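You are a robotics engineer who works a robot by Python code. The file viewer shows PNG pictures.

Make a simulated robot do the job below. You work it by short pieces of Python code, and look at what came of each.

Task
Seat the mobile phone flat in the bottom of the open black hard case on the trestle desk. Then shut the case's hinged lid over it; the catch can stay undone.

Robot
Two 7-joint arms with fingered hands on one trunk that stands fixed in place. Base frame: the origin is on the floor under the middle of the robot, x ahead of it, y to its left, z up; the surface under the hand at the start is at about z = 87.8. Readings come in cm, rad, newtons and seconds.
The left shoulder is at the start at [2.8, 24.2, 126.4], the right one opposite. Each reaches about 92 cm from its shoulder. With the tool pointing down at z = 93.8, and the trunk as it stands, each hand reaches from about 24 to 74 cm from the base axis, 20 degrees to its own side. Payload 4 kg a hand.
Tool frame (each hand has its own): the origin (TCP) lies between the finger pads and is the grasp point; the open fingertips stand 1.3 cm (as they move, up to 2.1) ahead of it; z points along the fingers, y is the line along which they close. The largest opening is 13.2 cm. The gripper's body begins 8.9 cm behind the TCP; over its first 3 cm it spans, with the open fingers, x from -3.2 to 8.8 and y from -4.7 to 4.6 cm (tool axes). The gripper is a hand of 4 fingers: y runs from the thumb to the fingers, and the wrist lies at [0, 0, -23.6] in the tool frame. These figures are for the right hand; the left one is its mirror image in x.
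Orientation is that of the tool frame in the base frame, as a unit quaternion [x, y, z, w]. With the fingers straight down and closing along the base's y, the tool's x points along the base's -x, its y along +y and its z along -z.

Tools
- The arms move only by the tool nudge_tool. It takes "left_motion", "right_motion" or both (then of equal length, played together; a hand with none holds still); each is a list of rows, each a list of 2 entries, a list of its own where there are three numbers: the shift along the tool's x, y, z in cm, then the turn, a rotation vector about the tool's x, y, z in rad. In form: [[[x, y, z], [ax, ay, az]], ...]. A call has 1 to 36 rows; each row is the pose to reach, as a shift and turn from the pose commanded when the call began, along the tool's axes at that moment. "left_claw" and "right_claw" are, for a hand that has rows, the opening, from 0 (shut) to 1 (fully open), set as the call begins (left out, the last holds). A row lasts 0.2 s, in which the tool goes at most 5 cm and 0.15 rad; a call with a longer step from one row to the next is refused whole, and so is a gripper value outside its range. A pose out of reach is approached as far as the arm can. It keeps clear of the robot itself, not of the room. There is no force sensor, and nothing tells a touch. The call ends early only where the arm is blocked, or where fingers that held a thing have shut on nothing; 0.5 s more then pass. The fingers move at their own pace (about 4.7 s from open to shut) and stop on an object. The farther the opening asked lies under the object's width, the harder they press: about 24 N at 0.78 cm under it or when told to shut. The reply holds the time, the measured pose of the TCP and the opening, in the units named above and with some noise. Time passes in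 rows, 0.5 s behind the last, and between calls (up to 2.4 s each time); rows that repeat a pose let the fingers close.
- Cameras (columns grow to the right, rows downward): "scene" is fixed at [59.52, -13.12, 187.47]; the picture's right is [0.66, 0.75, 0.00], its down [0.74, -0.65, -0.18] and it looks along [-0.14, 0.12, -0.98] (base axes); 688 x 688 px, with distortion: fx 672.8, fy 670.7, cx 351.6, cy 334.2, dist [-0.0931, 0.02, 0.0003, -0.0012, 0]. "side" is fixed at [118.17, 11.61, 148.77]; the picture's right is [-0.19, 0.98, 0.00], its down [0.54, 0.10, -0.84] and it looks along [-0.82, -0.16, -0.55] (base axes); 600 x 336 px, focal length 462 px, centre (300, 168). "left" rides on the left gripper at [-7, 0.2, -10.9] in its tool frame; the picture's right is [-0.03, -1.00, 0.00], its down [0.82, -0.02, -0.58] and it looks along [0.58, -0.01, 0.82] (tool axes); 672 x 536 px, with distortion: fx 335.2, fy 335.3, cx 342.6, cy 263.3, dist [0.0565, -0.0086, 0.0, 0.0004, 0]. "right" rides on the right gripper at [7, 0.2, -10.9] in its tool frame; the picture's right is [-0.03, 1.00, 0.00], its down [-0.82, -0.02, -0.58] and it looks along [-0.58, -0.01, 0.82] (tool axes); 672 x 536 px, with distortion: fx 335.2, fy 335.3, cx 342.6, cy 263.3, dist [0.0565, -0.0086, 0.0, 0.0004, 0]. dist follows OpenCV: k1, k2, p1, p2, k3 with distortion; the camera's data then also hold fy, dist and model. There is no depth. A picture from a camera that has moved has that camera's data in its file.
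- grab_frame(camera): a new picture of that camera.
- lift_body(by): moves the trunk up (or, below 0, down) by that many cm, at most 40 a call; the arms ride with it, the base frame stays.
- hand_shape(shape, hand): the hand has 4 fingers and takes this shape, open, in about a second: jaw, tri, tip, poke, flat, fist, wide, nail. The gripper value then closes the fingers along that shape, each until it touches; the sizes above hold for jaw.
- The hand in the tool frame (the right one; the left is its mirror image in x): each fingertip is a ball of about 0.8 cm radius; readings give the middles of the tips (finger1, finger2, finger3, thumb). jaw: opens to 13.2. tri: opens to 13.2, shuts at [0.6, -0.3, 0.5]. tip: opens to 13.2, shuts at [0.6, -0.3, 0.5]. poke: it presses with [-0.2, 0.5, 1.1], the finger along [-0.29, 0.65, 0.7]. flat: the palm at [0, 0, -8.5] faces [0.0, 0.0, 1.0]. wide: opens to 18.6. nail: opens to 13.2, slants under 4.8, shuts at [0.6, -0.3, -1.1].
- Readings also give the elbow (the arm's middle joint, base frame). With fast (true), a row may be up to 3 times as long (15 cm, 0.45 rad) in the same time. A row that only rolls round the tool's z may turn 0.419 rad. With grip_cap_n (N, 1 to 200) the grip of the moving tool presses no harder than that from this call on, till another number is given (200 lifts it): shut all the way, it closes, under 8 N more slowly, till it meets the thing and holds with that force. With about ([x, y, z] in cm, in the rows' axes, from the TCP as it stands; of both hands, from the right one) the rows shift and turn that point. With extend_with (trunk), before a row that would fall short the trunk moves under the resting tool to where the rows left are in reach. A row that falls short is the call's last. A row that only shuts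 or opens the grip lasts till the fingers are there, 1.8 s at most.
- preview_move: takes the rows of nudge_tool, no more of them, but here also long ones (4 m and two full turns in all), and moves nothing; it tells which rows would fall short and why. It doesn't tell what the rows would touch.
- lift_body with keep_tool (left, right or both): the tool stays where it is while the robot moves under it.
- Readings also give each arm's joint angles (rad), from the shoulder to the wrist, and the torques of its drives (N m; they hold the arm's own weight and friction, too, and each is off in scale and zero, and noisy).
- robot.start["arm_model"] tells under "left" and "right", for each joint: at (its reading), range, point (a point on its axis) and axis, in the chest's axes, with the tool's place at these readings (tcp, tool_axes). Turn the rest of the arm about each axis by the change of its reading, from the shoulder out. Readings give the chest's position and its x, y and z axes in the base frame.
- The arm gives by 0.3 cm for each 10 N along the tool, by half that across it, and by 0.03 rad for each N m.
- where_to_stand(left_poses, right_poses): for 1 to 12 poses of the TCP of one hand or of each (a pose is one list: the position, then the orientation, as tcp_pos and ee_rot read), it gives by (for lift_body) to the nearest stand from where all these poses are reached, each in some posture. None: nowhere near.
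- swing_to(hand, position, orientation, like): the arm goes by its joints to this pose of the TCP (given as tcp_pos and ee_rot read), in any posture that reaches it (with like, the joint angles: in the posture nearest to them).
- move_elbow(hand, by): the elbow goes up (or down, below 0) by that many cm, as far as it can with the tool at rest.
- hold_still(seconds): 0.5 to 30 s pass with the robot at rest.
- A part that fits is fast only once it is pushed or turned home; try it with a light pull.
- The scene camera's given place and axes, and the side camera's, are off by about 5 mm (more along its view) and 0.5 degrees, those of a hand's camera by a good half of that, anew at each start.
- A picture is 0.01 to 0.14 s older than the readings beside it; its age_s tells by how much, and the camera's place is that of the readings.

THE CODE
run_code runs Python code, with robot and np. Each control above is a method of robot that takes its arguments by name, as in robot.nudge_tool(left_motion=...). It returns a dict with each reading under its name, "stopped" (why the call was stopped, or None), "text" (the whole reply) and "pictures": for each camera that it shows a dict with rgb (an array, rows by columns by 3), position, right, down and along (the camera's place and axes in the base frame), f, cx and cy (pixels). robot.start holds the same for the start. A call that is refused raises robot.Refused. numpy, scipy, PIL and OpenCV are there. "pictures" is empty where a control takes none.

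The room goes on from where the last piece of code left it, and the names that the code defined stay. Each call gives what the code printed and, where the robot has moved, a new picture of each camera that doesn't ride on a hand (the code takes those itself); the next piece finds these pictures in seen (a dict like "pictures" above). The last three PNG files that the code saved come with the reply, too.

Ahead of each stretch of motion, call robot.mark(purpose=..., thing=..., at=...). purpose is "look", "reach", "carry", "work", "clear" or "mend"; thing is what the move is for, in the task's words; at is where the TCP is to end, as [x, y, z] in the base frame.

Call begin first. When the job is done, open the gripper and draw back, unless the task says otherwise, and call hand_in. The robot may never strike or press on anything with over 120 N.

Request:
begin()

```text
The code runs in /workdir/runs/start0.
t: 0.0
left_tcp_pos: [57.04, 26.72, 113.53]
left_ee_rot: [0.0, 1.0, 0.0, -0.001]
left_opening: 13.19
left_shape: jaw
left_fingertips: [[-1.83, 7.37, 0.48], [1.86, 7.44, 0.53], [1.77, -7.39, 0.55], [-1.77, -7.38, 0.48]]
left_joint angles: [1.611, 0.71, -1.269, 1.44, -1.606, 1.878, -0.845]
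left_joint torques: [21.82, -0.2, 5.11, 0.95, 0.03, -0.01, 0.01]
left_elbow: [31.55, 45.05, 127.58]
right_tcp_pos: [57.24, -30.09, 117.59]
right_ee_rot: [0.001, 1.0, 0.0, -0.001]
right_opening: 13.19
right_shape: jaw
right_fingertips: [[1.8, 7.42, 0.46], [-1.75, 7.4, 0.48], [-1.81, -7.38, 0.48], [1.86, -7.39, 0.53]]
right_joint angles: [1.6, 0.71, -1.121, 1.368, -1.669, 2.011, 2.206]
right_joint torques: [24.1, 0.08, 11.38, 1.54, -0.05, 0.04, -0.11]
right_elbow: [31.31, -45.21, 127.81]
trunk travel left (down, up): [-49.0, 26.5]
chest position: [0.92, 0.05, 126.36]
chest axes: [[0.9995, 0.0002, -0.032], [-0.0002, 1.0, 0.0], [0.032, 0.0, 0.9995]]
at 0 s; pictures: scene, side
```

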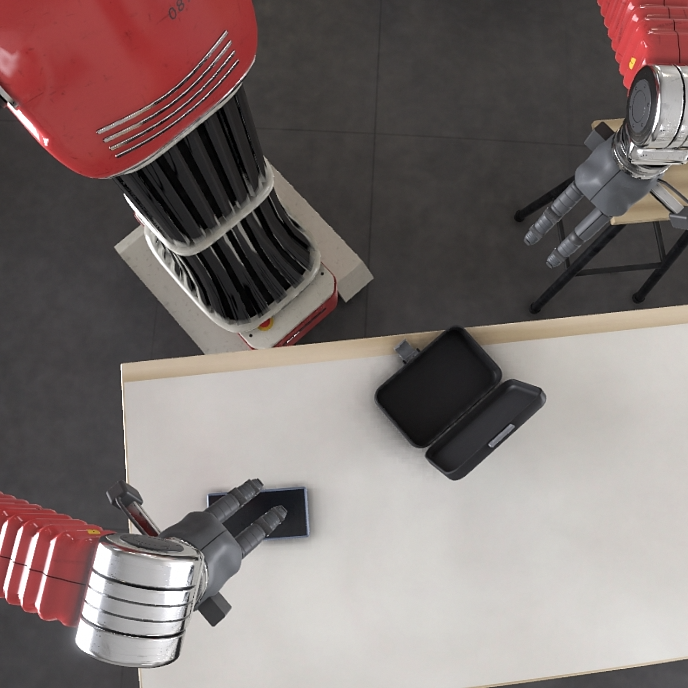

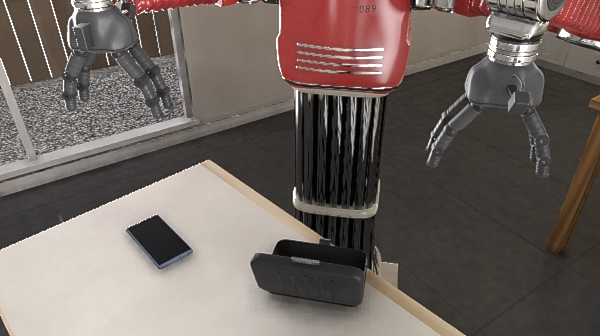

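```python
import numpy as np, cv2
from PIL import Image
print(robot.start.keys())
for k,v in robot.start['pictures'].items():
    print(k,{a:b for a,b in v.items() if a!='rgb'})
print(robot.start['arm_model'])
P0=dict(robot.start['pictures'])
for c in ['left','right']:
    r=robot.grab_frame(camera=c)
    P0[c]=r['pictures'][c]
    print(c,{a:b for a,b in P0[c].items() if a!='rgb'})
def crop(p,box,s,fn,gamma=1.0):
    im=p['rgb'] if isinstance(p,dict) else p
    x0,y0,x1,y1=box
    a=im[y0:y1,x0:x1].astype(float)/255
    a=(a**gamma*255).astype(np.uint8)
    a=cv2.resize(a,None,fx=s,fy=s,interpolation=cv2.INTER_CUBIC)
    Image.fromarray(a).save(fn)
crop(P0['scene'],(360,310,560,500),5,'a.png',0.55)
Image.fromarray(P0['right']['rgb']).save('b.png')
Image.fromarray(P0['left']['rgb']).save('c.png')
```

```text
dict_keys(['stopped', 'text', 't', 'left_tcp_pos', 'left_ee_rot', 'left_opening', 'left_shape', 'left_fingertips', 'left_joint angles', 'left_joint torques', 'left_elbow', 'right_tcp_pos', 'right_ee_rot', 'right_opening', 'right_shape', 'right_fingertips', 'right_joint angles', 'right_joint torques', 'right_elbow', 'trunk travel left (down, up)', 'chest position', 'chest axes', 'pictures', 'arm_model'])
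scene {'position': array([ 59.52, -13.12, 187.47]), 'right': array([0.66  , 0.7513, 0.    ]), 'down': array([ 0.7387, -0.649 , -0.1818]), 'along': array([-0.1366,  0.12  , -0.9833]), 'f': 672.8, 'cx': 351.6, 'cy': 334.2, 'fy': 670.7, 'dist': array([-0.0931,  0.02  ,  0.0003, -0.0012,  0.    ]), 'model': 'radial', 'age_s': 0.014}
right {'position': array([ 50.33, -29.89, 128.33]), 'right': array([ 0.0259,  0.9997, -0.    ]), 'down': array([ 0.8164, -0.0211,  0.5771]), 'along': array([ 0.5769, -0.015 , -0.8167]), 'f': 335.2, 'cx': 342.6, 'cy': 263.3, 'fy': 335.3, 'dist': array([ 0.0565, -0.0086,  0.    ,  0.0004,  0.    ]), 'model': 'radial', 'age_s': 0.03}
left {'position': array([ 63.87,  26.96, 124.28]), 'right': array([ 2.590e-02, -9.996e-01, -1.000e-04]), 'down': array([-0.8156, -0.0212,  0.5782]), 'along': array([-0.578 , -0.0149, -0.8159]), 'f': 335.2, 'cx': 342.6, 'cy': 263.3, 'fy': 335.3, 'dist': array([ 0.0565, -0.0086,  0.    ,  0.0004,  0.    ]), 'model': 'radial', 'age_s': 0.049}
side {'position': array([118.17,  11.61, 148.77]), 'right': array([-0.1907,  0.9817,  0.    ]), 'down': array([ 0.5363,  0.1042, -0.8376]), 'along': array([-0.8222, -0.1597, -0.5463]), 'f': 461.6, 'cx': 300.0, 'cy': 168.0, 'age_s': 0.023}
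{'left': {'at': [1.61076, 0.71017, -1.26798, 1.4392, -1.60553, 1.87763, -0.84474], 'range': [[-1.15192, 2.96706], [-0.40143, 2.56563], [-2.56563, 2.56563], [0.03491, 2.51327], [-2.86234, 2.86234], [-2.00713, 2.00713], [-3.00197, 3.00197]], 'point': [[1.87, 17.04, 0.15], [1.87, 24.24, 0.15], [9.91, 31.15, 0.48], [30.54, 45.06, 2.24], [39.96, 40.74, 5.6], [55.58, 26.71, 12.81], [55.75, 26.71, 7.31]], 'axis': [[0.0, -1.0, 0.0], [-0.041, 0.0, 0.9992], [-0.7577, -0.6519, -0.0311], [0.2334, -0.2261, -0.9457], [-0.7036, 0.632, -0.3247], [0.6627, 0.7486, 0.0212], [-0.032, 0.0, 0.9995]], 'slides': [False, False, False, False, False, False, False], 'tcp': [56.33, 26.72, -10.81], 'tool_axes': [[-0.9995, -0.0013, -0.032], [-0.0013, 1.0, 0.0], [0.032, 0.0, -0.9995]]}, 'right': {'at': [1.60082, 0.71105, -1.12015, 1.36816, -1.66871, 2.01079, 2.20575], 'range': [[-1.15192, 2.96706], [-0.40143, 2.56563], [-2.56563, 2.56563], [0.03491, 2.51327], [-2.86234, 2.86234], [-2.00713, 2.00713], [-3.00197, 3.00197]], 'point': [[1.87, -17.04, 0.15], [1.87, -24.24, 0.15], [9.9, -31.16, 0.4], [30.42, -45.21, 2.38], [39.81, -42.0, 6.86], [55.67, -30.09, 16.82], [55.84, -30.09, 11.32]], 'axis': [[0.0, -1.0, 0.0], [0.031, 0.0, -0.9995], [0.7573, -0.6526, 0.0235], [-0.312, -0.33, 0.8909], [0.7144, 0.5368, 0.4489], [-0.5929, 0.805, -0.0191], [0.032, -0.0001, -0.9995]], 'slides': [False, False, False, False, False, False, False], 'tcp': [56.42, -30.09, -6.8], 'tool_axes': [[-0.9995, -0.0002, -0.032], [-0.0002, 1.0, -0.0001], [0.032, -0.0001, -0.9995]]}}
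left {'position': array([ 63.87,  26.96, 124.28]), 'right': array([ 2.590e-02, -9.996e-01, -1.000e-04]), 'down': array([-0.8156, -0.0212,  0.5782]), 'along': array([-0.578 , -0.0149, -0.8159]), 'f': 335.2, 'cx': 342.6, 'cy': 263.3, 'fy': 335.3, 'dist': array([ 0.0565, -0.0086,  0.    ,  0.0004,  0.    ]), 'model': 'radial', 'age_s': 0.049}
right {'position': array([ 50.33, -29.89, 128.33]), 'right': array([ 0.0259,  0.9997, -0.    ]), 'down': array([ 0.8164, -0.0211,  0.5771]), 'along': array([ 0.5769, -0.015 , -0.8167]), 'f': 335.2, 'cx': 342.6, 'cy': 263.3, 'fy': 335.3, 'dist': array([ 0.0565, -0.0086,  0.    ,  0.0004,  0.    ]), 'model': 'radial', 'age_s': 0.03}
at 0 s; pictures: a.png, b.png, c.png
```

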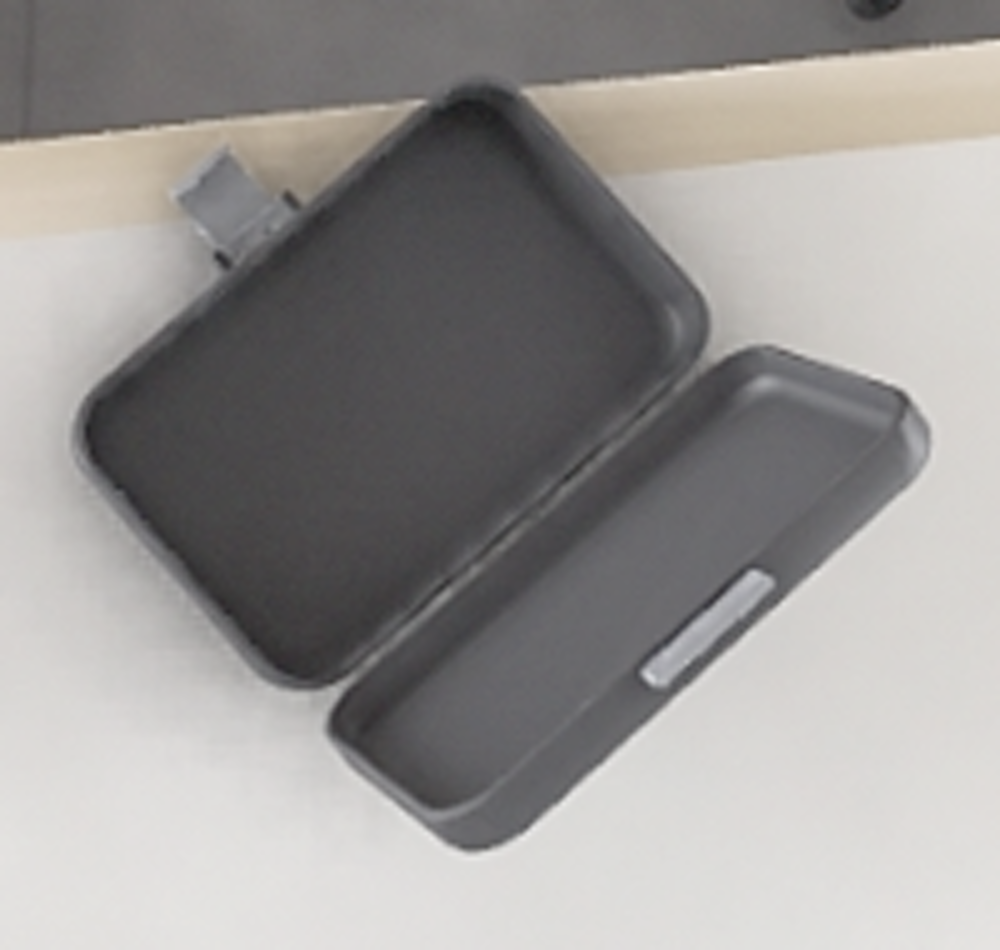

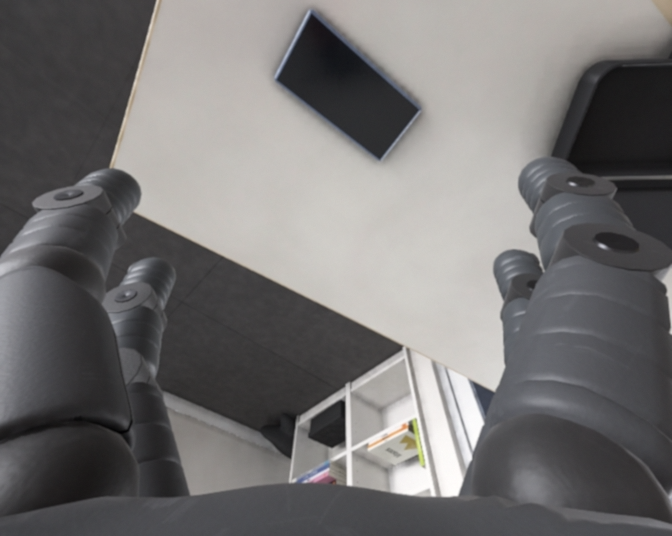

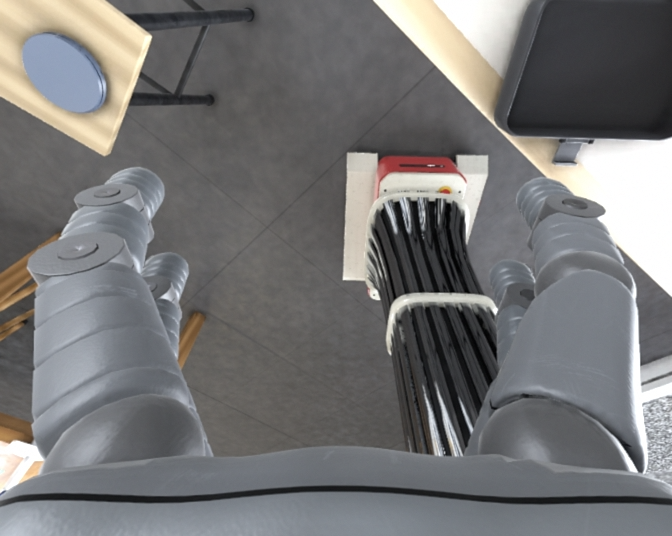

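```python
crop(P0['side'],(235,220,385,320),7,'a.png',0.55)
crop(P0['side'],(110,200,210,280),10,'b.png',0.8)
crop(P0['scene'],(195,470,325,550),8,'c.png',0.8)
```

```text
at 0 s; pictures: a.png, b.png, c.png
```

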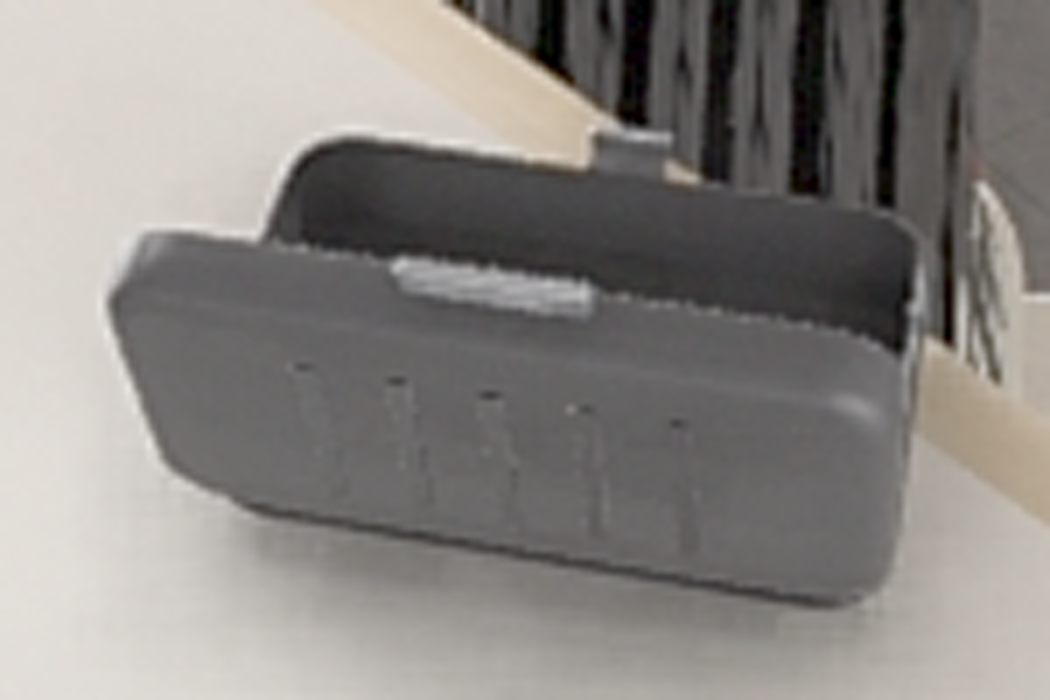

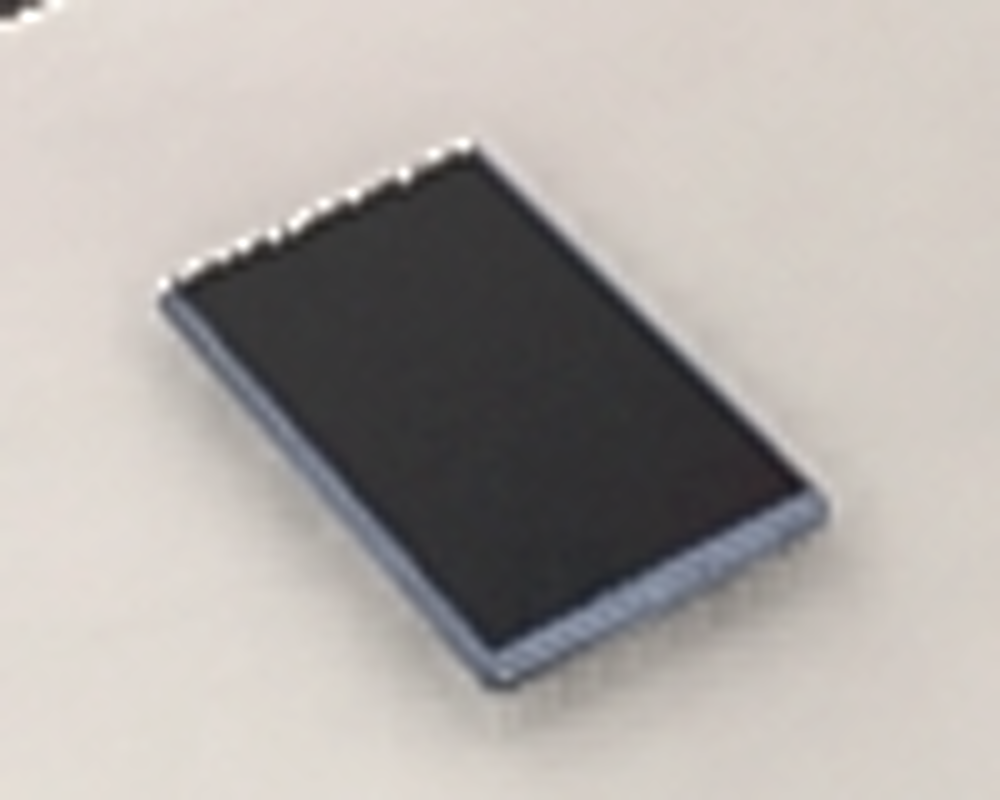

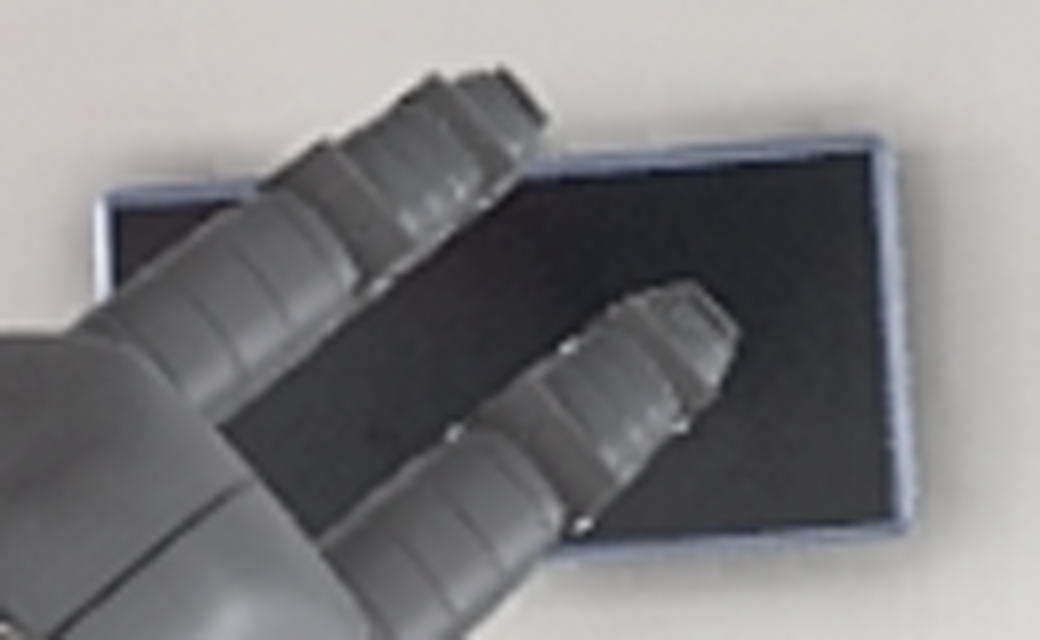

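```python
crop(P0['right'],(260,0,440,170),6,'a2.png',0.8)
crop(P0['right'],(520,30,672,250),5,'b2.png',0.55)
crop(P0['left'],(472,0,672,190),5,'c2.png',0.6)
```

```text
at 0 s; pictures: a2.png, b2.png, c2.png
```

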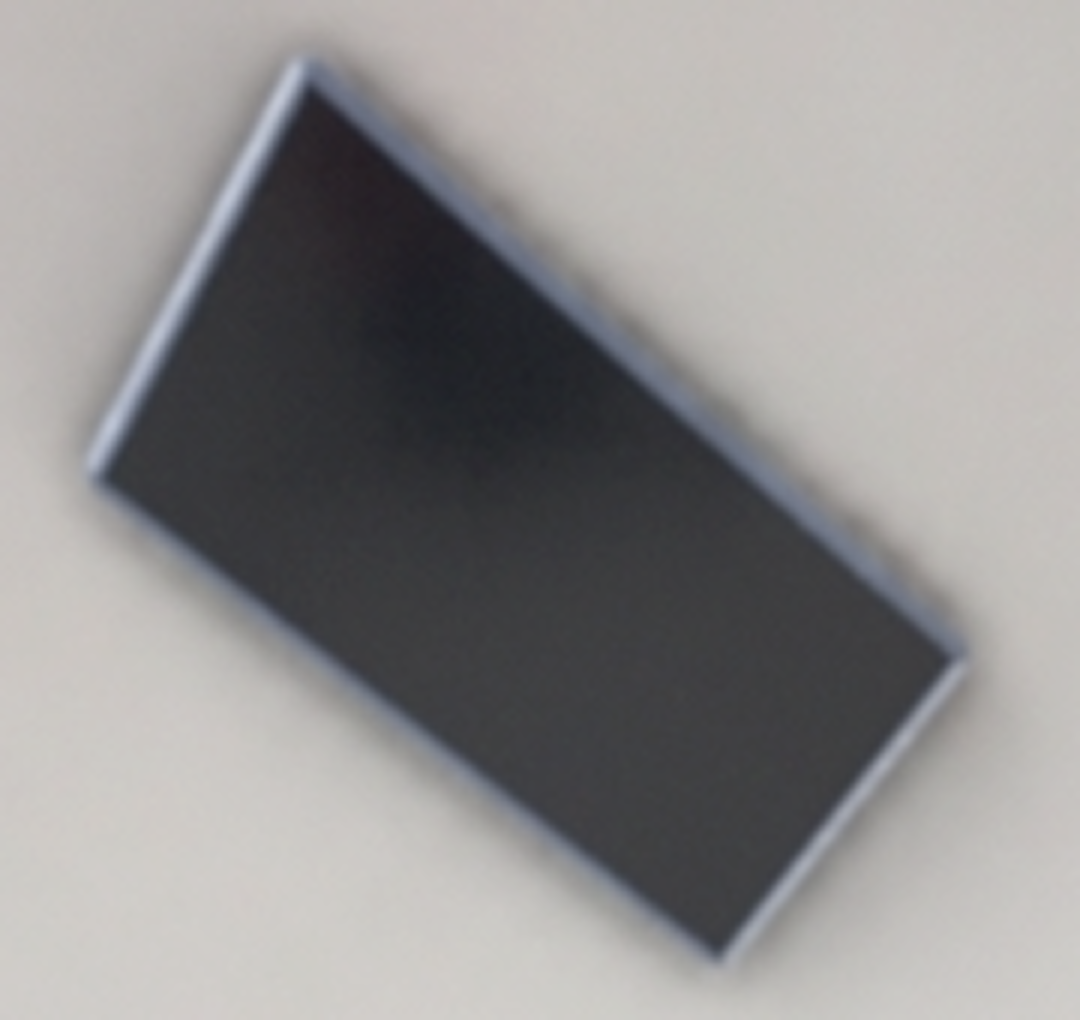

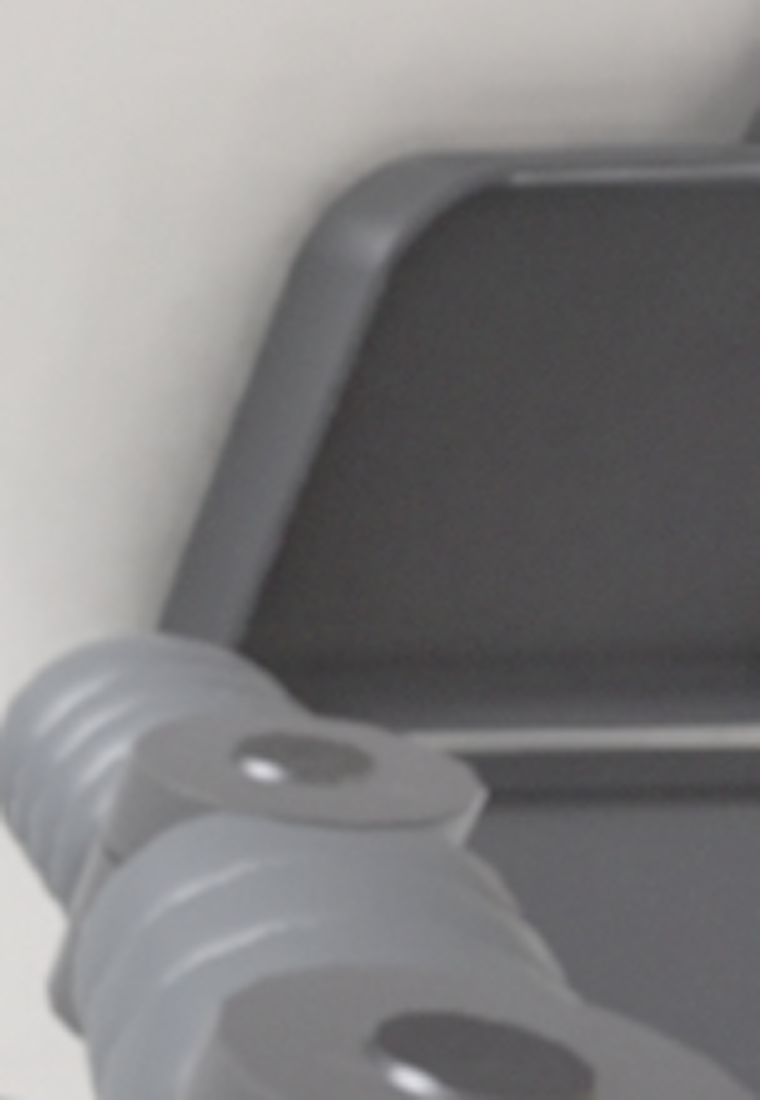

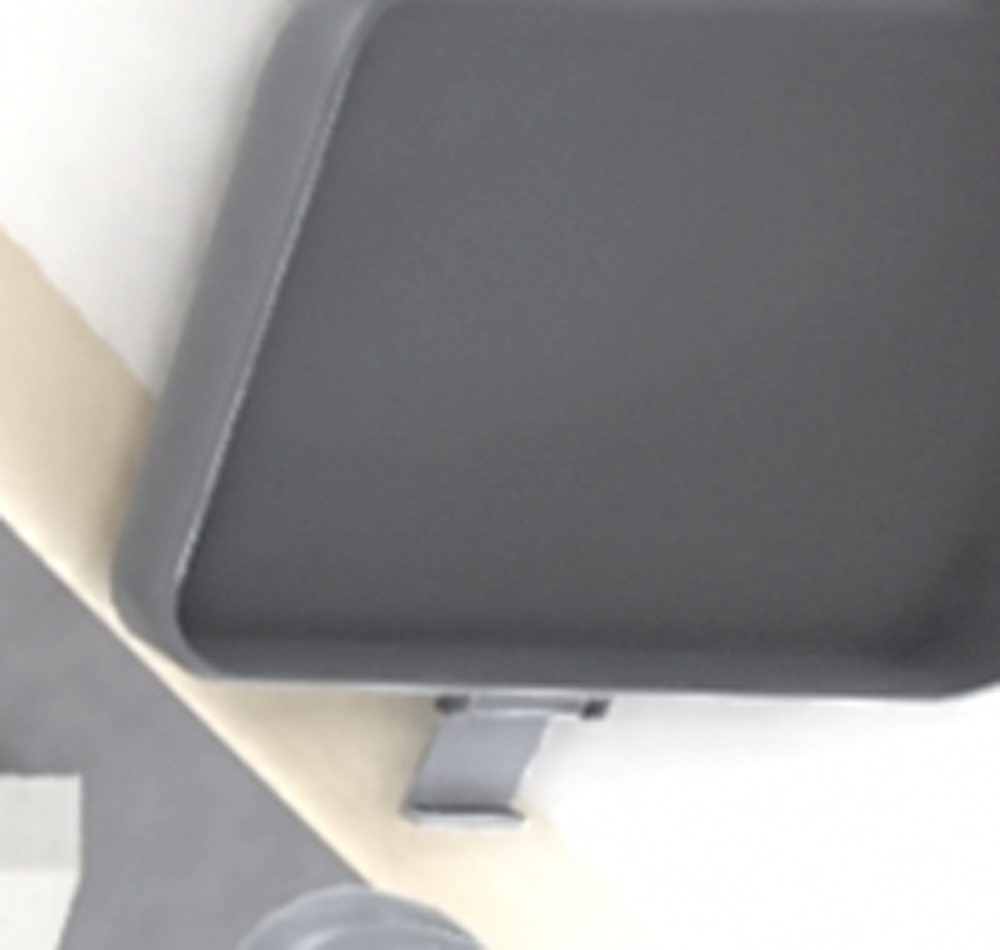

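```python
from scipy.spatial.transform import Rotation as Rot
from scipy.optimize import least_squares
np.set_printoptions(precision=2,suppress=True,linewidth=150)
def KD(p):
    K=np.array([[p['f'],0,p['cx']],[0,p.get('fy',p['f']),p['cy']],[0,0,1.]])
    return K,np.array(p.get('dist',np.zeros(5)),float)
def RM(p): return np.array([p['right'],p['down'],p['along']],float)
def ray(p,uv):
    K,D=KD(p)
    n=cv2.undistortPoints(np.array([[uv]],float),K,D)[0,0]
    d=RM(p).T@np.array([n[0],n[1],1]); return np.array(p['position'],float),d/np.linalg.norm(d)
def onz(p,uv,z):
    o,d=ray(p,uv); return o+d*(z-o[2])/d[2]
def proj(p,X):
    K,D=KD(p); X=np.atleast_2d(np.array(X,float))
    c=(X-p['position'])@RM(p).T
    return cv2.projectPoints(c,np.zeros(3),np.zeros(3),K,D)[0][:,0]
def tri(obs):
    A=np.zeros((3,3));b=np.zeros(3);rs=[ray(p,uv) for p,uv in obs]
    for o,d in rs:
        M=np.eye(3)-np.outer(d,d);A+=M;b+=M@o
    X=np.linalg.solve(A,b)
    return X,np.array([np.linalg.norm(np.cross(X-o,d)) for o,d in rs])
def U(x0,y0,s): return lambda u,v:((u+.5)/s-.5+x0,(v+.5)/s-.5+y0)
sc=U(195,470,8);sd=U(110,200,10);rr=U(260,0,6)
S,D_,Rr,L=P0['scene'],P0['side'],P0['right'],P0['left']
# screen corners
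cs={'A':[(S,sc(108,208)),(D_,sd(472,150)),(Rr,rr(312,85))],
 'B':[(S,sc(872,152)),(D_,sd(808,487)),(Rr,rr(955,660))],
 'C':[(S,sc(895,520)),(D_,sd(495,650)),(Rr,rr(718,958))],
 'D':[(D_,sd(172,292)),(Rr,rr(103,475))]}
for k,o in cs.items():
    print(k,*tri(o),[onz(p,uv,88.7) for p,uv in o])
sc2=U(360,310,5);sd2=U(235,220,7);ll=U(472,0,5);rr2=U(520,30,5)
print('catch tip +y',tri([(S,sc2(226,150)),(D_,sd2(670,138)),(L,ll(408,820))]))
print('catch tip -y',tri([(S,sc2(174,195)),(D_,sd2(597,131)),(L,ll(522,822))]))
print('lid strip +y',tri([(S,sc2(766,578)),(D_,sd2(592,298))]))
print('lid strip -y',tri([(S,sc2(650,680)),(D_,sd2(395,275))]))
print('desk corner',tri([(S,(121,364)),(D_,(208,160))]))
```

```text
A [ 49.75 -32.53  87.75] [0.15 0.29 0.32] [array([ 49.97, -32.27,  88.7 ]), array([ 50.66, -31.61,  88.7 ]), array([ 49.79, -32.78,  88.7 ])]
B [ 58.24 -21.43  87.95] [0.15 0.17 0.29] [array([ 58.26, -21.21,  88.7 ]), array([ 58.82, -20.93,  88.7 ]), array([ 58.19, -21.86,  88.7 ])]
C [ 63.47 -25.43  88.03] [0.21 0.25 0.43] [array([ 63.45, -25.13,  88.7 ]), array([ 63.9 , -24.83,  88.7 ]), array([ 63.39, -25.9 ,  88.7 ])]
D [ 54.87 -36.69  87.58] [0.34 0.34] [array([ 55.95, -35.46,  88.7 ]), array([ 54.9, -36.8,  88.7])]
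catch tip +y (array([51.83,  4.49, 88.89]), array([0.23, 0.23, 0.32]))
catch tip -y (array([51.87,  2.38, 88.99]), array([0.26, 0.24, 0.3 ]))
lid strip +y (array([ 70.14,   5.11, 100.99]), array([0.02, 0.02]))
lid strip -y (array([ 70.09,   1.03, 100.85]), array([0.1, 0.1]))
desk corner (array([ 25.76, -30.15,  86.8 ]), array([0.15, 0.15]))
at 0 s; pictures: none, as the robot has not moved
```

```python
for z in [89.5,90,90.5,91,91.5]:
    print('z',z)
    print(' front scene',[onz(S,sc2(*q),z)[:2] for q in [(140,355),(380,150)]],'left',[onz(L,ll(*q),z)[:2] for q in [(260,679),(880,695)]],'right',[onz(Rr,rr2(*q),z)[:2] for q in [(530,177),(750,170)]],'side',[onz(D_,sd2(*q),z)[:2] for q in [(400,141),(830,202)]])
    print(' +y scene',[onz(S,sc2(*q),z)[:2] for q in [(550,120),(680,272)]],'left',[onz(L,ll(*q),z)[:2] for q in [(335,75),(190,555)]])
    print(' -y scene',[onz(S,sc2(*q),z)[:2] for q in [(118,490),(245,640)]],'right',[onz(Rr,rr2(*q),z)[:2] for q in [(380,280),(245,620)]])
    print(' back scene',[onz(S,sc2(*q),z)[:2] for q in [(370,660),(680,380)]],'right',[onz(Rr,rr2(*q),z)[:2] for q in [(450,733),(750,724)]])
for z in [86.5,87,87.5,87.8]:
    a=[onz(S,q,z)[:2] for q in [(121,364),sc2(0,143),sc2(1000,40)]]
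    b=[onz(L,q,z)[:2] for q in [ll(0,516),ll(365,880),(373,0)]]
    c=[onz(D_,q,z)[:2] for q in [(208,160),sd2(440,0),sd2(1050,408)]]
    d=a[2]-a[0];d/=np.linalg.norm(d);n=np.array([-d[1],d[0]])
    print(z,np.array(a)@n,np.array(b)@n,np.array(c)@n)
# fingertips overlay
def tipsW(st,h):
    R=Rot.from_quat(st[h+'_ee_rot']);return np.array(st[h+'_tcp_pos'])+R.apply(st[h+'_fingertips'])
def overlay(p,box,s,fn,pts=[],lines=[],balls=[],gamma=0.7):
    x0,y0,x1,y1=box
    a=((p['rgb'][y0:y1,x0:x1]/255.)**gamma*255).astype(np.uint8)
    a=np.ascontiguousarray(cv2.resize(a,None,fx=s,fy=s,interpolation=cv2.INTER_CUBIC))
    f=lambda X:((proj(p,X)-[x0,y0]+.5)*s-.5)
    for X in pts:
        for q in f(X): cv2.circle(a,tuple(int(v) for v in q),3,(255,0,0),-1)
    for X in lines: cv2.polylines(a,[np.round(f(X)).astype(np.int32)],False,(0,255,0),1,cv2.LINE_AA)
    for X in balls:
        q=f(X)[0]; dd=(X-p['position'])@p['along']
        cv2.circle(a,tuple(int(v) for v in q),int(0.8/dd*p['f']*s),(255,255,0),1,cv2.LINE_AA)
    if fn: Image.fromarray(a).save(fn)
    return a
T=list(tipsW(robot.start,'left'))+list(tipsW(robot.start,'right'))
a=overlay(S,(500,190,600,290),6,None,balls=T);b=overlay(S,(200,460,300,560),6,None,balls=T)
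c=overlay(D_,(50,50,200,130),4,None,balls=T);d=overlay(D_,(415,110,565,190),4,None,balls=T)
Image.fromarray(np.vstack([np.hstack([a,b]),np.hstack([c,d])])).save('a.png')
overlay(Rr,(0,0,672,536),2,'b.png',balls=T[4:]);
```

```text
z 89.5
 front scene [array([54.59, -1.78]), array([54.74,  7.65])] left [array([55.1 ,  8.93]), array([54.85, -2.93])] right [array([54.98, -2.62]), array([55.09,  1.4 ])] side [array([53.73, -2.51]), array([53.89,  9.17])]
 +y scene [array([57.42, 12.07]), array([63.31, 11.85])] left [array([64.37, 11.07]), array([57.31, 11.02])]
 -y scene [array([57.12, -4.89]), array([62.79, -5.03])] right [array([56.61, -4.68]), array([63.3 , -4.77])]
 back scene [array([65.61, -2.71]), array([65.65,  9.64])] right [array([66.15,  0.8 ]), array([66.22,  7.3 ])]
z 90
 front scene [array([54.62, -1.83]), array([54.76,  7.54])] left [array([55.23,  9.19]), array([54.98, -2.5 ])] right [array([54.92, -2.97]), array([55.03,  1.  ])] side [array([54.27, -2.39]), array([54.44,  9.19])]
 +y scene [array([57.43, 11.94]), array([63.29, 11.72])] left [array([64.36, 11.3 ]), array([57.4 , 11.25])]
 -y scene [array([57.13, -4.94]), array([62.77, -5.07])] right [array([56.53, -5.01]), array([63.13, -5.1 ])]
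 back scene [array([65.58, -2.76]), array([65.61,  9.53])] right [array([65.94,  0.41]), array([66.02,  6.82])]
z 90.5
 front scene [array([54.64, -1.89]), array([54.78,  7.44])] left [array([55.35,  9.45]), array([55.11, -2.07])] right [array([54.86, -3.32]), array([54.97,  0.6 ])] side [array([54.82, -2.27]), array([54.98,  9.21])]
 +y scene [array([57.44, 11.82]), array([63.27, 11.59])] left [array([64.35, 11.53]), array([57.5 , 11.48])]
 -y scene [array([57.14, -4.98]), array([62.75, -5.11])] right [array([56.44, -5.33]), array([62.96, -5.42])]
 back scene [array([65.55, -2.81]), array([65.58,  9.41])] right [array([65.74,  0.01]), array([65.81,  6.34])]
z 91
 front scene [array([54.67, -1.95]), array([54.81,  7.33])] left [array([55.48,  9.71]), array([55.24, -1.64])] right [array([54.8 , -3.67]), array([54.91,  0.2 ])] side [array([55.36, -2.15]), array([55.52,  9.23])]
 +y scene [array([57.45, 11.69]), array([63.25, 11.47])] left [array([64.35, 11.76]), array([57.59, 11.71])]
 -y scene [array([57.15, -5.02]), array([62.74, -5.15])] right [array([56.36, -5.65]), array([62.8 , -5.74])]
 back scene [array([65.52, -2.86]), array([65.55,  9.29])] right [array([65.54, -0.38]), array([65.61,  5.87])]
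z 91.5
 front scene [array([54.69, -2.01]), array([54.83,  7.22])] left [array([55.61,  9.97]), array([55.37, -1.21])] right [array([54.74, -4.02]), array([54.84, -0.21])] side [array([55.9 , -2.03]), array([56.06,  9.25])]
 +y scene [array([57.46, 11.56]), array([63.23, 11.34])] left [array([64.34, 11.99]), array([57.69, 11.93])]
 -y scene [array([57.17, -5.06]), array([62.72, -5.19])] right [array([56.28, -5.98]), array([62.63, -6.07])]
 back scene [array([65.49, -2.92]), array([65.52,  9.18])] right [array([65.33, -0.78]), array([65.4 ,  5.39])]
86.5 [-38.5  -38.41 -38.5 ] [-39.08 -38.86 -39.33] [-38.04 -37.97 -37.96]
87 [-38.59 -38.49 -38.59] [-39.05 -38.83 -39.29] [-38.46 -38.39 -38.38]
87.5 [-38.67 -38.58 -38.67] [-39.02 -38.8  -39.26] [-38.88 -38.8  -38.8 ]
87.8 [-38.73 -38.64 -38.73] [-39.   -38.79 -39.24] [-39.13 -39.05 -39.05]
at 0 s; pictures: a.png, b.png
```

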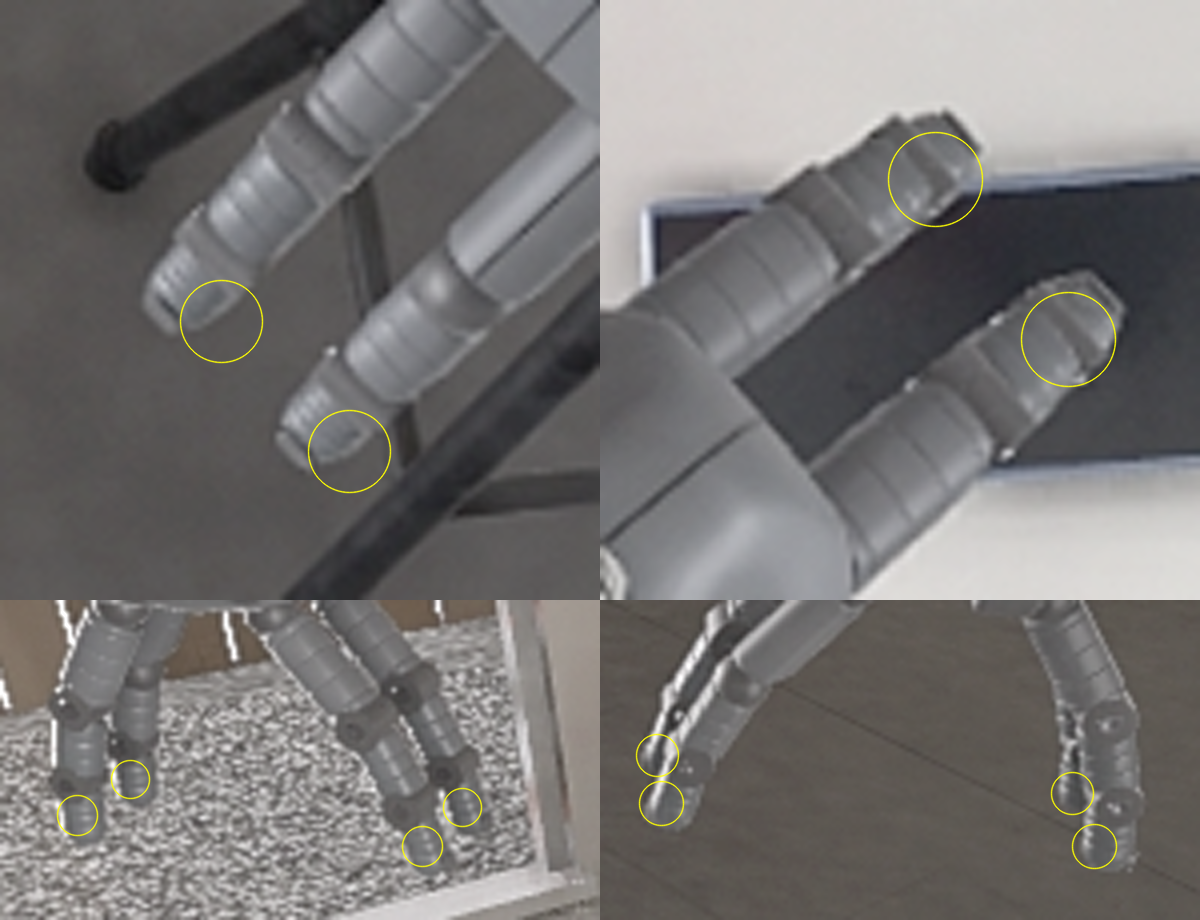

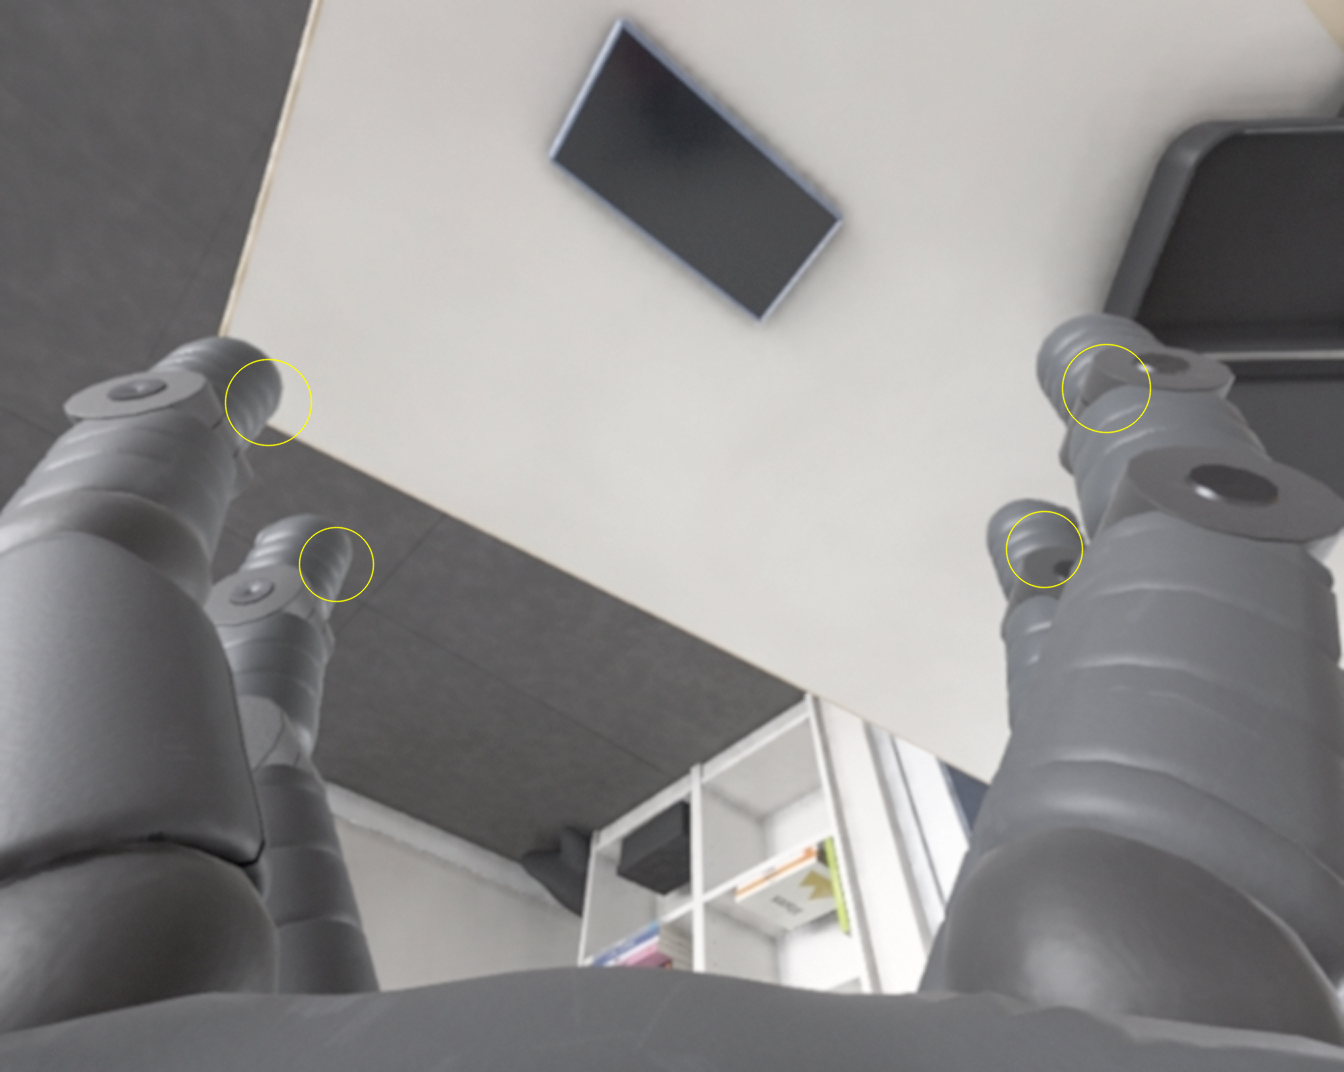

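```python
r=robot.grab_frame(camera='right'); print(r.keys()); print(r['text'])
def Rdown(yaw): return Rot.from_euler('z',yaw,degrees=True)*Rot.from_quat([0,1,0,0])
cmd={'p':np.array(robot.start['right_tcp_pos'],float),'R':Rdown(0)}
def rows_of(poses):
    Ri=cmd['R'].inv()
    return [[[float(v) for v in Ri.apply(np.array(p)-cmd['p'])],[float(v) for v in (Ri*R).as_rotvec()]] for p,R in poses]
def ease(n):
    t=np.arange(1,n+1)/n; return t*t*(3-2*t)
def line(p1,R1,n,p0=None,R0=None,e=True):
    p0=cmd['p'] if p0 is None else np.array(p0,float); R0=cmd['R'] if R0 is None else R0
    dv=(R0.inv()*R1).as_rotvec()
    return [(p0+(np.array(p1)-p0)*s,R0*Rot.from_rotvec(dv*s)) for s in (ease(n) if e else np.arange(1,n+1)/n)]
LOG=[]
def show(r):
    Rm=Rot.from_quat(r['right_ee_rot'])
    print('t',r['t'],'stopped',r['stopped'],'tcp',np.array(r['right_tcp_pos']),'err',np.array(r['right_tcp_pos'])-cmd['p'],'roterr(deg)',np.degrees((Rm*cmd['R'].inv()).as_rotvec()),'open',r['right_opening'])
    print(' tips',np.array(r['right_fingertips']).tolist(),'\n q',np.array(r['right_joint angles']),'tau',np.array(r['right_joint torques']),'elbow',np.array(r['right_elbow']))
def go(poses,claw=None,**kw):
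    a=dict(right_motion=rows_of(poses),**kw)
    if claw is not None: a['right_claw']=float(claw)
    r=robot.nudge_tool(**a)
    cmd['p']=np.array(poses[-1][0],float);cmd['R']=poses[-1][1]
    LOG.append(r);show(r)
    if r['stopped']: print(r['text'])
    return r
pv=robot.preview_move(right_motion=rows_of([([56.6,-29,96],Rdown(52.6)),([56.6,-29,88.5],Rdown(52.6)),([56.6,-29,98],Rdown(52.6)),([60.2,3.2,98],Rdown(89.3)),([60.2,3.2,89],Rdown(89.3)),([60.2,3.2,106],Rdown(89.3)),([72,3.2,106],Rdown(89.3)),([72,3.2,99],Rdown(89.3))]))
print(pv['text'])
```

```text
dict_keys(['stopped', 'text', 'taken', 'pictures'])
taken
right hand would fall short: row 7, 8 (row 7: the arm is stretched; short by 6.7 cm and 0.0 rad; no clear posture reaches the last pose from here; with extend_with the robot looks for a place from which the rows are in reach)
right fingertips at the last pose, as now bent (base frame): [[64.4, 1.5, 98.6], [64.5, 5.1, 98.6], [79.3, 4.9, 98.6], [79.2, 1.3, 98.6]]
at 0 s; pictures: scene, side
```

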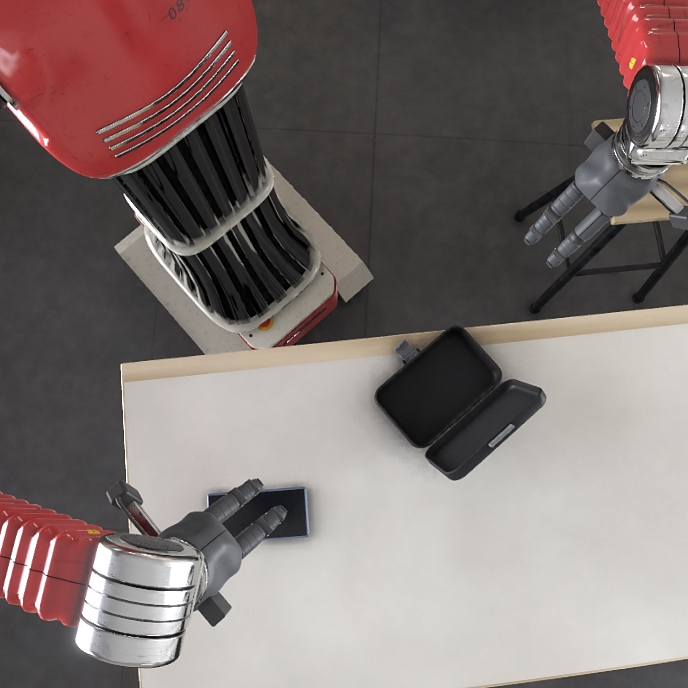

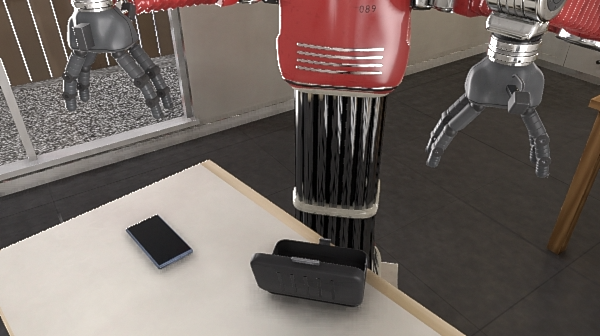

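```python
robot.mark(purpose='reach',thing='mobile phone',at=[56.6,-29.0,88.8])
r=go(line([56.6,-29.0,94.5],Rdown(52.6),11),claw=9.0/13.2)
print(r['pictures'].keys())
P1=dict(r['pictures']);P1['right']=robot.grab_frame(camera='right')['pictures']['right'];P1['left']=robot.grab_frame(camera='left')['pictures']['left'];R1=r
overlay(P1['right'],(0,0,672,536),2,'b.png',balls=list(tipsW(r,'right')));
print(r['text'])
```

```text
t 3.4 stopped None tcp [ 56.46 -28.89  94.59] err [-0.14  0.11  0.09] roterr(deg) [-0.05  0.36 -0.14] open 8.98
 tips [[1.76, 5.34, 0.58], [-1.85, 5.27, 0.53], [-1.78, -5.29, 0.55], [1.86, -5.26, 0.5]] 
 q [ 1.36  0.78 -1.44  1.47 -1.74  1.52  1.33] tau [23.34  2.67 12.42  1.28  0.03  0.07 -0.15] elbow [ 29.4  -46.8  120.59]
dict_keys([])
t: 3.4
left_tcp_pos: [57.0, 26.71, 113.58]
left_ee_rot: [0.0, 1.0, 0.0, -0.001]
left_opening: 13.19
left_shape: jaw
left_fingertips: [[-1.83, 7.37, 0.48], [1.86, 7.44, 0.53], [1.77, -7.39, 0.55], [-1.77, -7.38, 0.48]]
left_joint angles: [1.604, 0.712, -1.271, 1.442, -1.607, 1.871, -0.845]
left_joint torques: [21.94, -0.51, 5.17, 0.74, 0.04, 0.0, 0.02]
left_elbow: [31.48, 45.62, 127.83]
right_tcp_pos: [56.46, -28.89, 94.59]
right_ee_rot: [-0.442, 0.897, 0.001, -0.003]
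right_opening: 8.98
right_shape: jaw
right_fingertips: [[1.76, 5.34, 0.58], [-1.85, 5.27, 0.53], [-1.78, -5.29, 0.55], [1.86, -5.26, 0.5]]
right_joint angles: [1.358, 0.782, -1.436, 1.47, -1.737, 1.52, 1.333]
right_joint torques: [23.34, 2.67, 12.42, 1.28, 0.03, 0.07, -0.15]
right_elbow: [29.4, -46.8, 120.59]
right joints allow a turn about the tool's z of: [1.571, -4.363]
trunk travel left (down, up): [-49.0, 26.5]
chest position: [0.91, -0.01, 126.81]
chest axes: [[0.9995, 0.0001, -0.0304], [-0.0001, 1.0, 0.0], [0.0304, 0.0, 0.9995]]
at 3 s; pictures: scene, side, b.png
```

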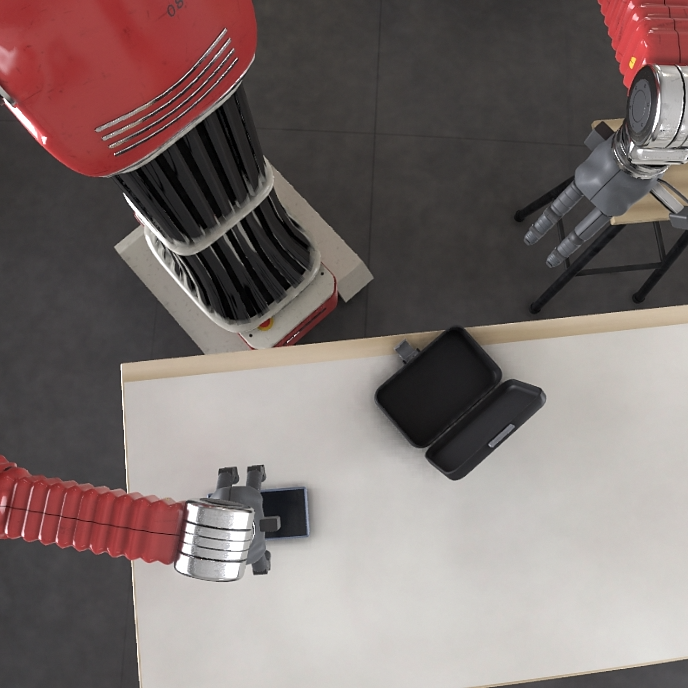

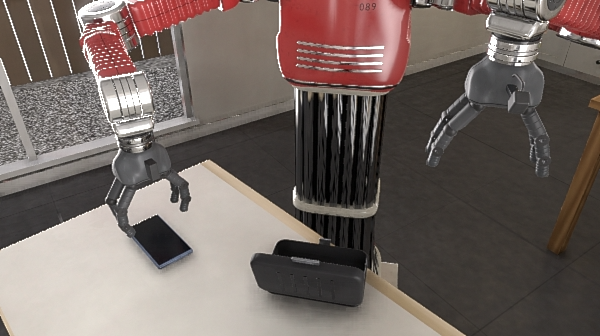

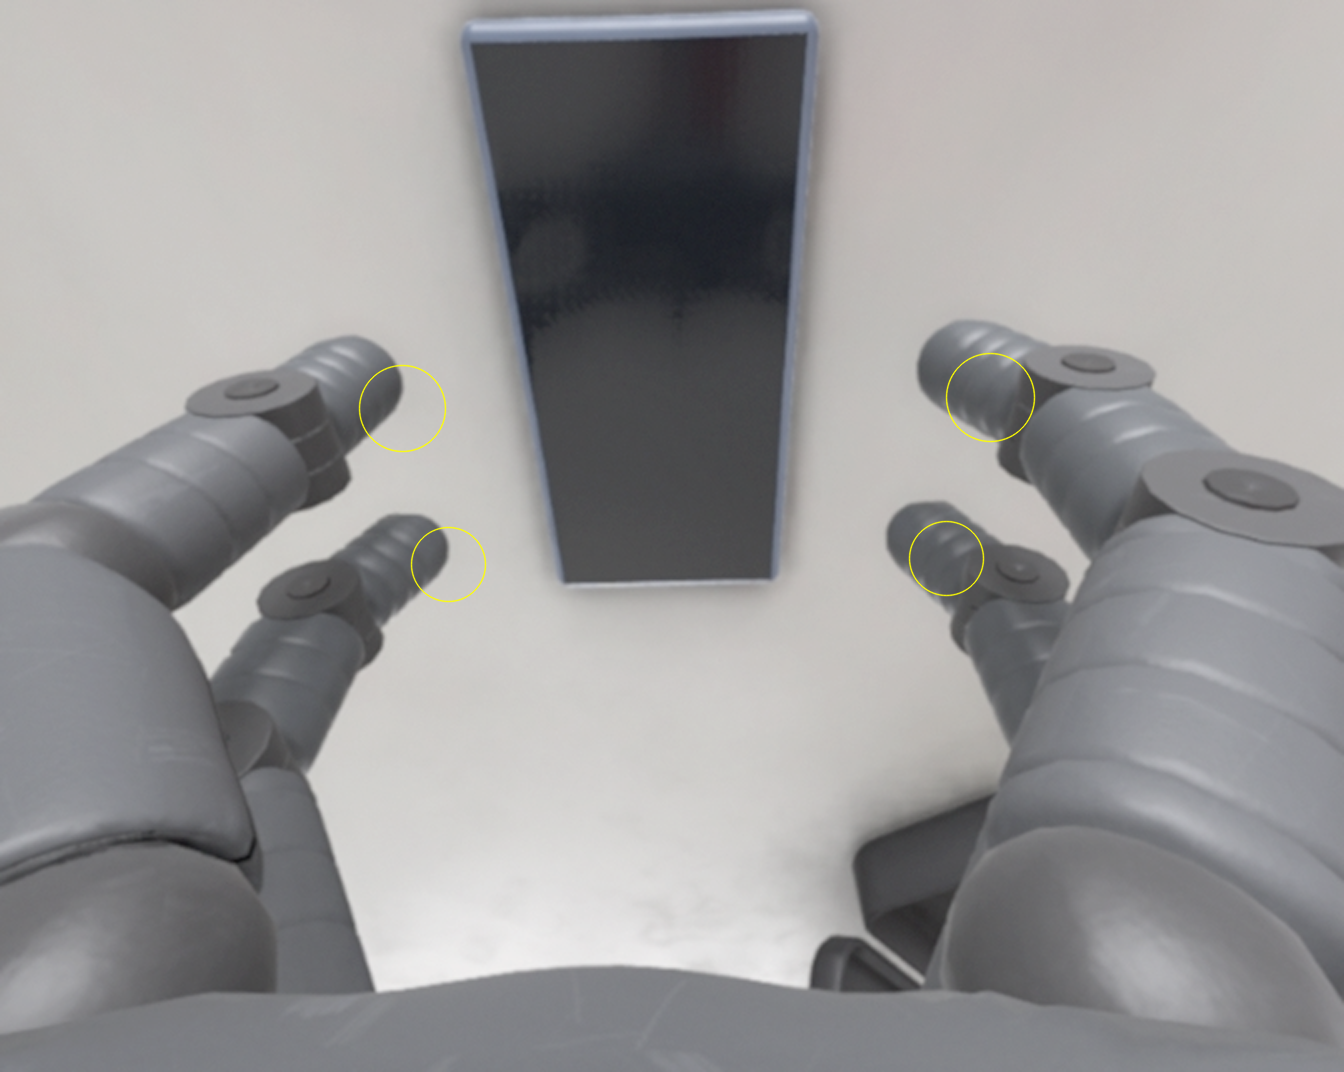

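```python
P1['scene']=seen['scene'];P1['side']=seen['side']
def avg(cam,n=8):
    ps=[robot.grab_frame(camera=cam)['pictures'][cam] for i in range(n)]
    p=dict(ps[-1]);p['rgb']=np.mean([q['rgb'].astype(float) for q in ps],0)
    for k in ['position','right','down','along']: p[k]=np.mean([q[k] for q in ps],0)
    return p
for c in ['scene','side','right','left']: P1[c]=avg(c)
print({k:v for k,v in P1['right'].items() if k!='rgb'})
overlay(P1['side'],(90,135,220,275),8,'a.png',balls=list(tipsW(R1,'right')));
crop(P1['right'],(0,140,260,420),4,'b.png',0.7)
crop(P1['right'],(412,140,672,420),4,'c.png',0.7)
```

```text
{'position': array([ 52.19, -34.43, 105.35]), 'right': array([-0.78,  0.63,  0.  ]), 'down': array([0.52, 0.64, 0.57]), 'along': array([ 0.36,  0.45, -0.82]), 'f': 335.2, 'cx': 342.6, 'cy': 263.3, 'fy': 335.3, 'dist': array([ 0.06, -0.01,  0.  ,  0.  ,  0.  ]), 'model': 'radial', 'age_s': 0.018}
at 3 s; pictures: a.png, b.png, c.png
```

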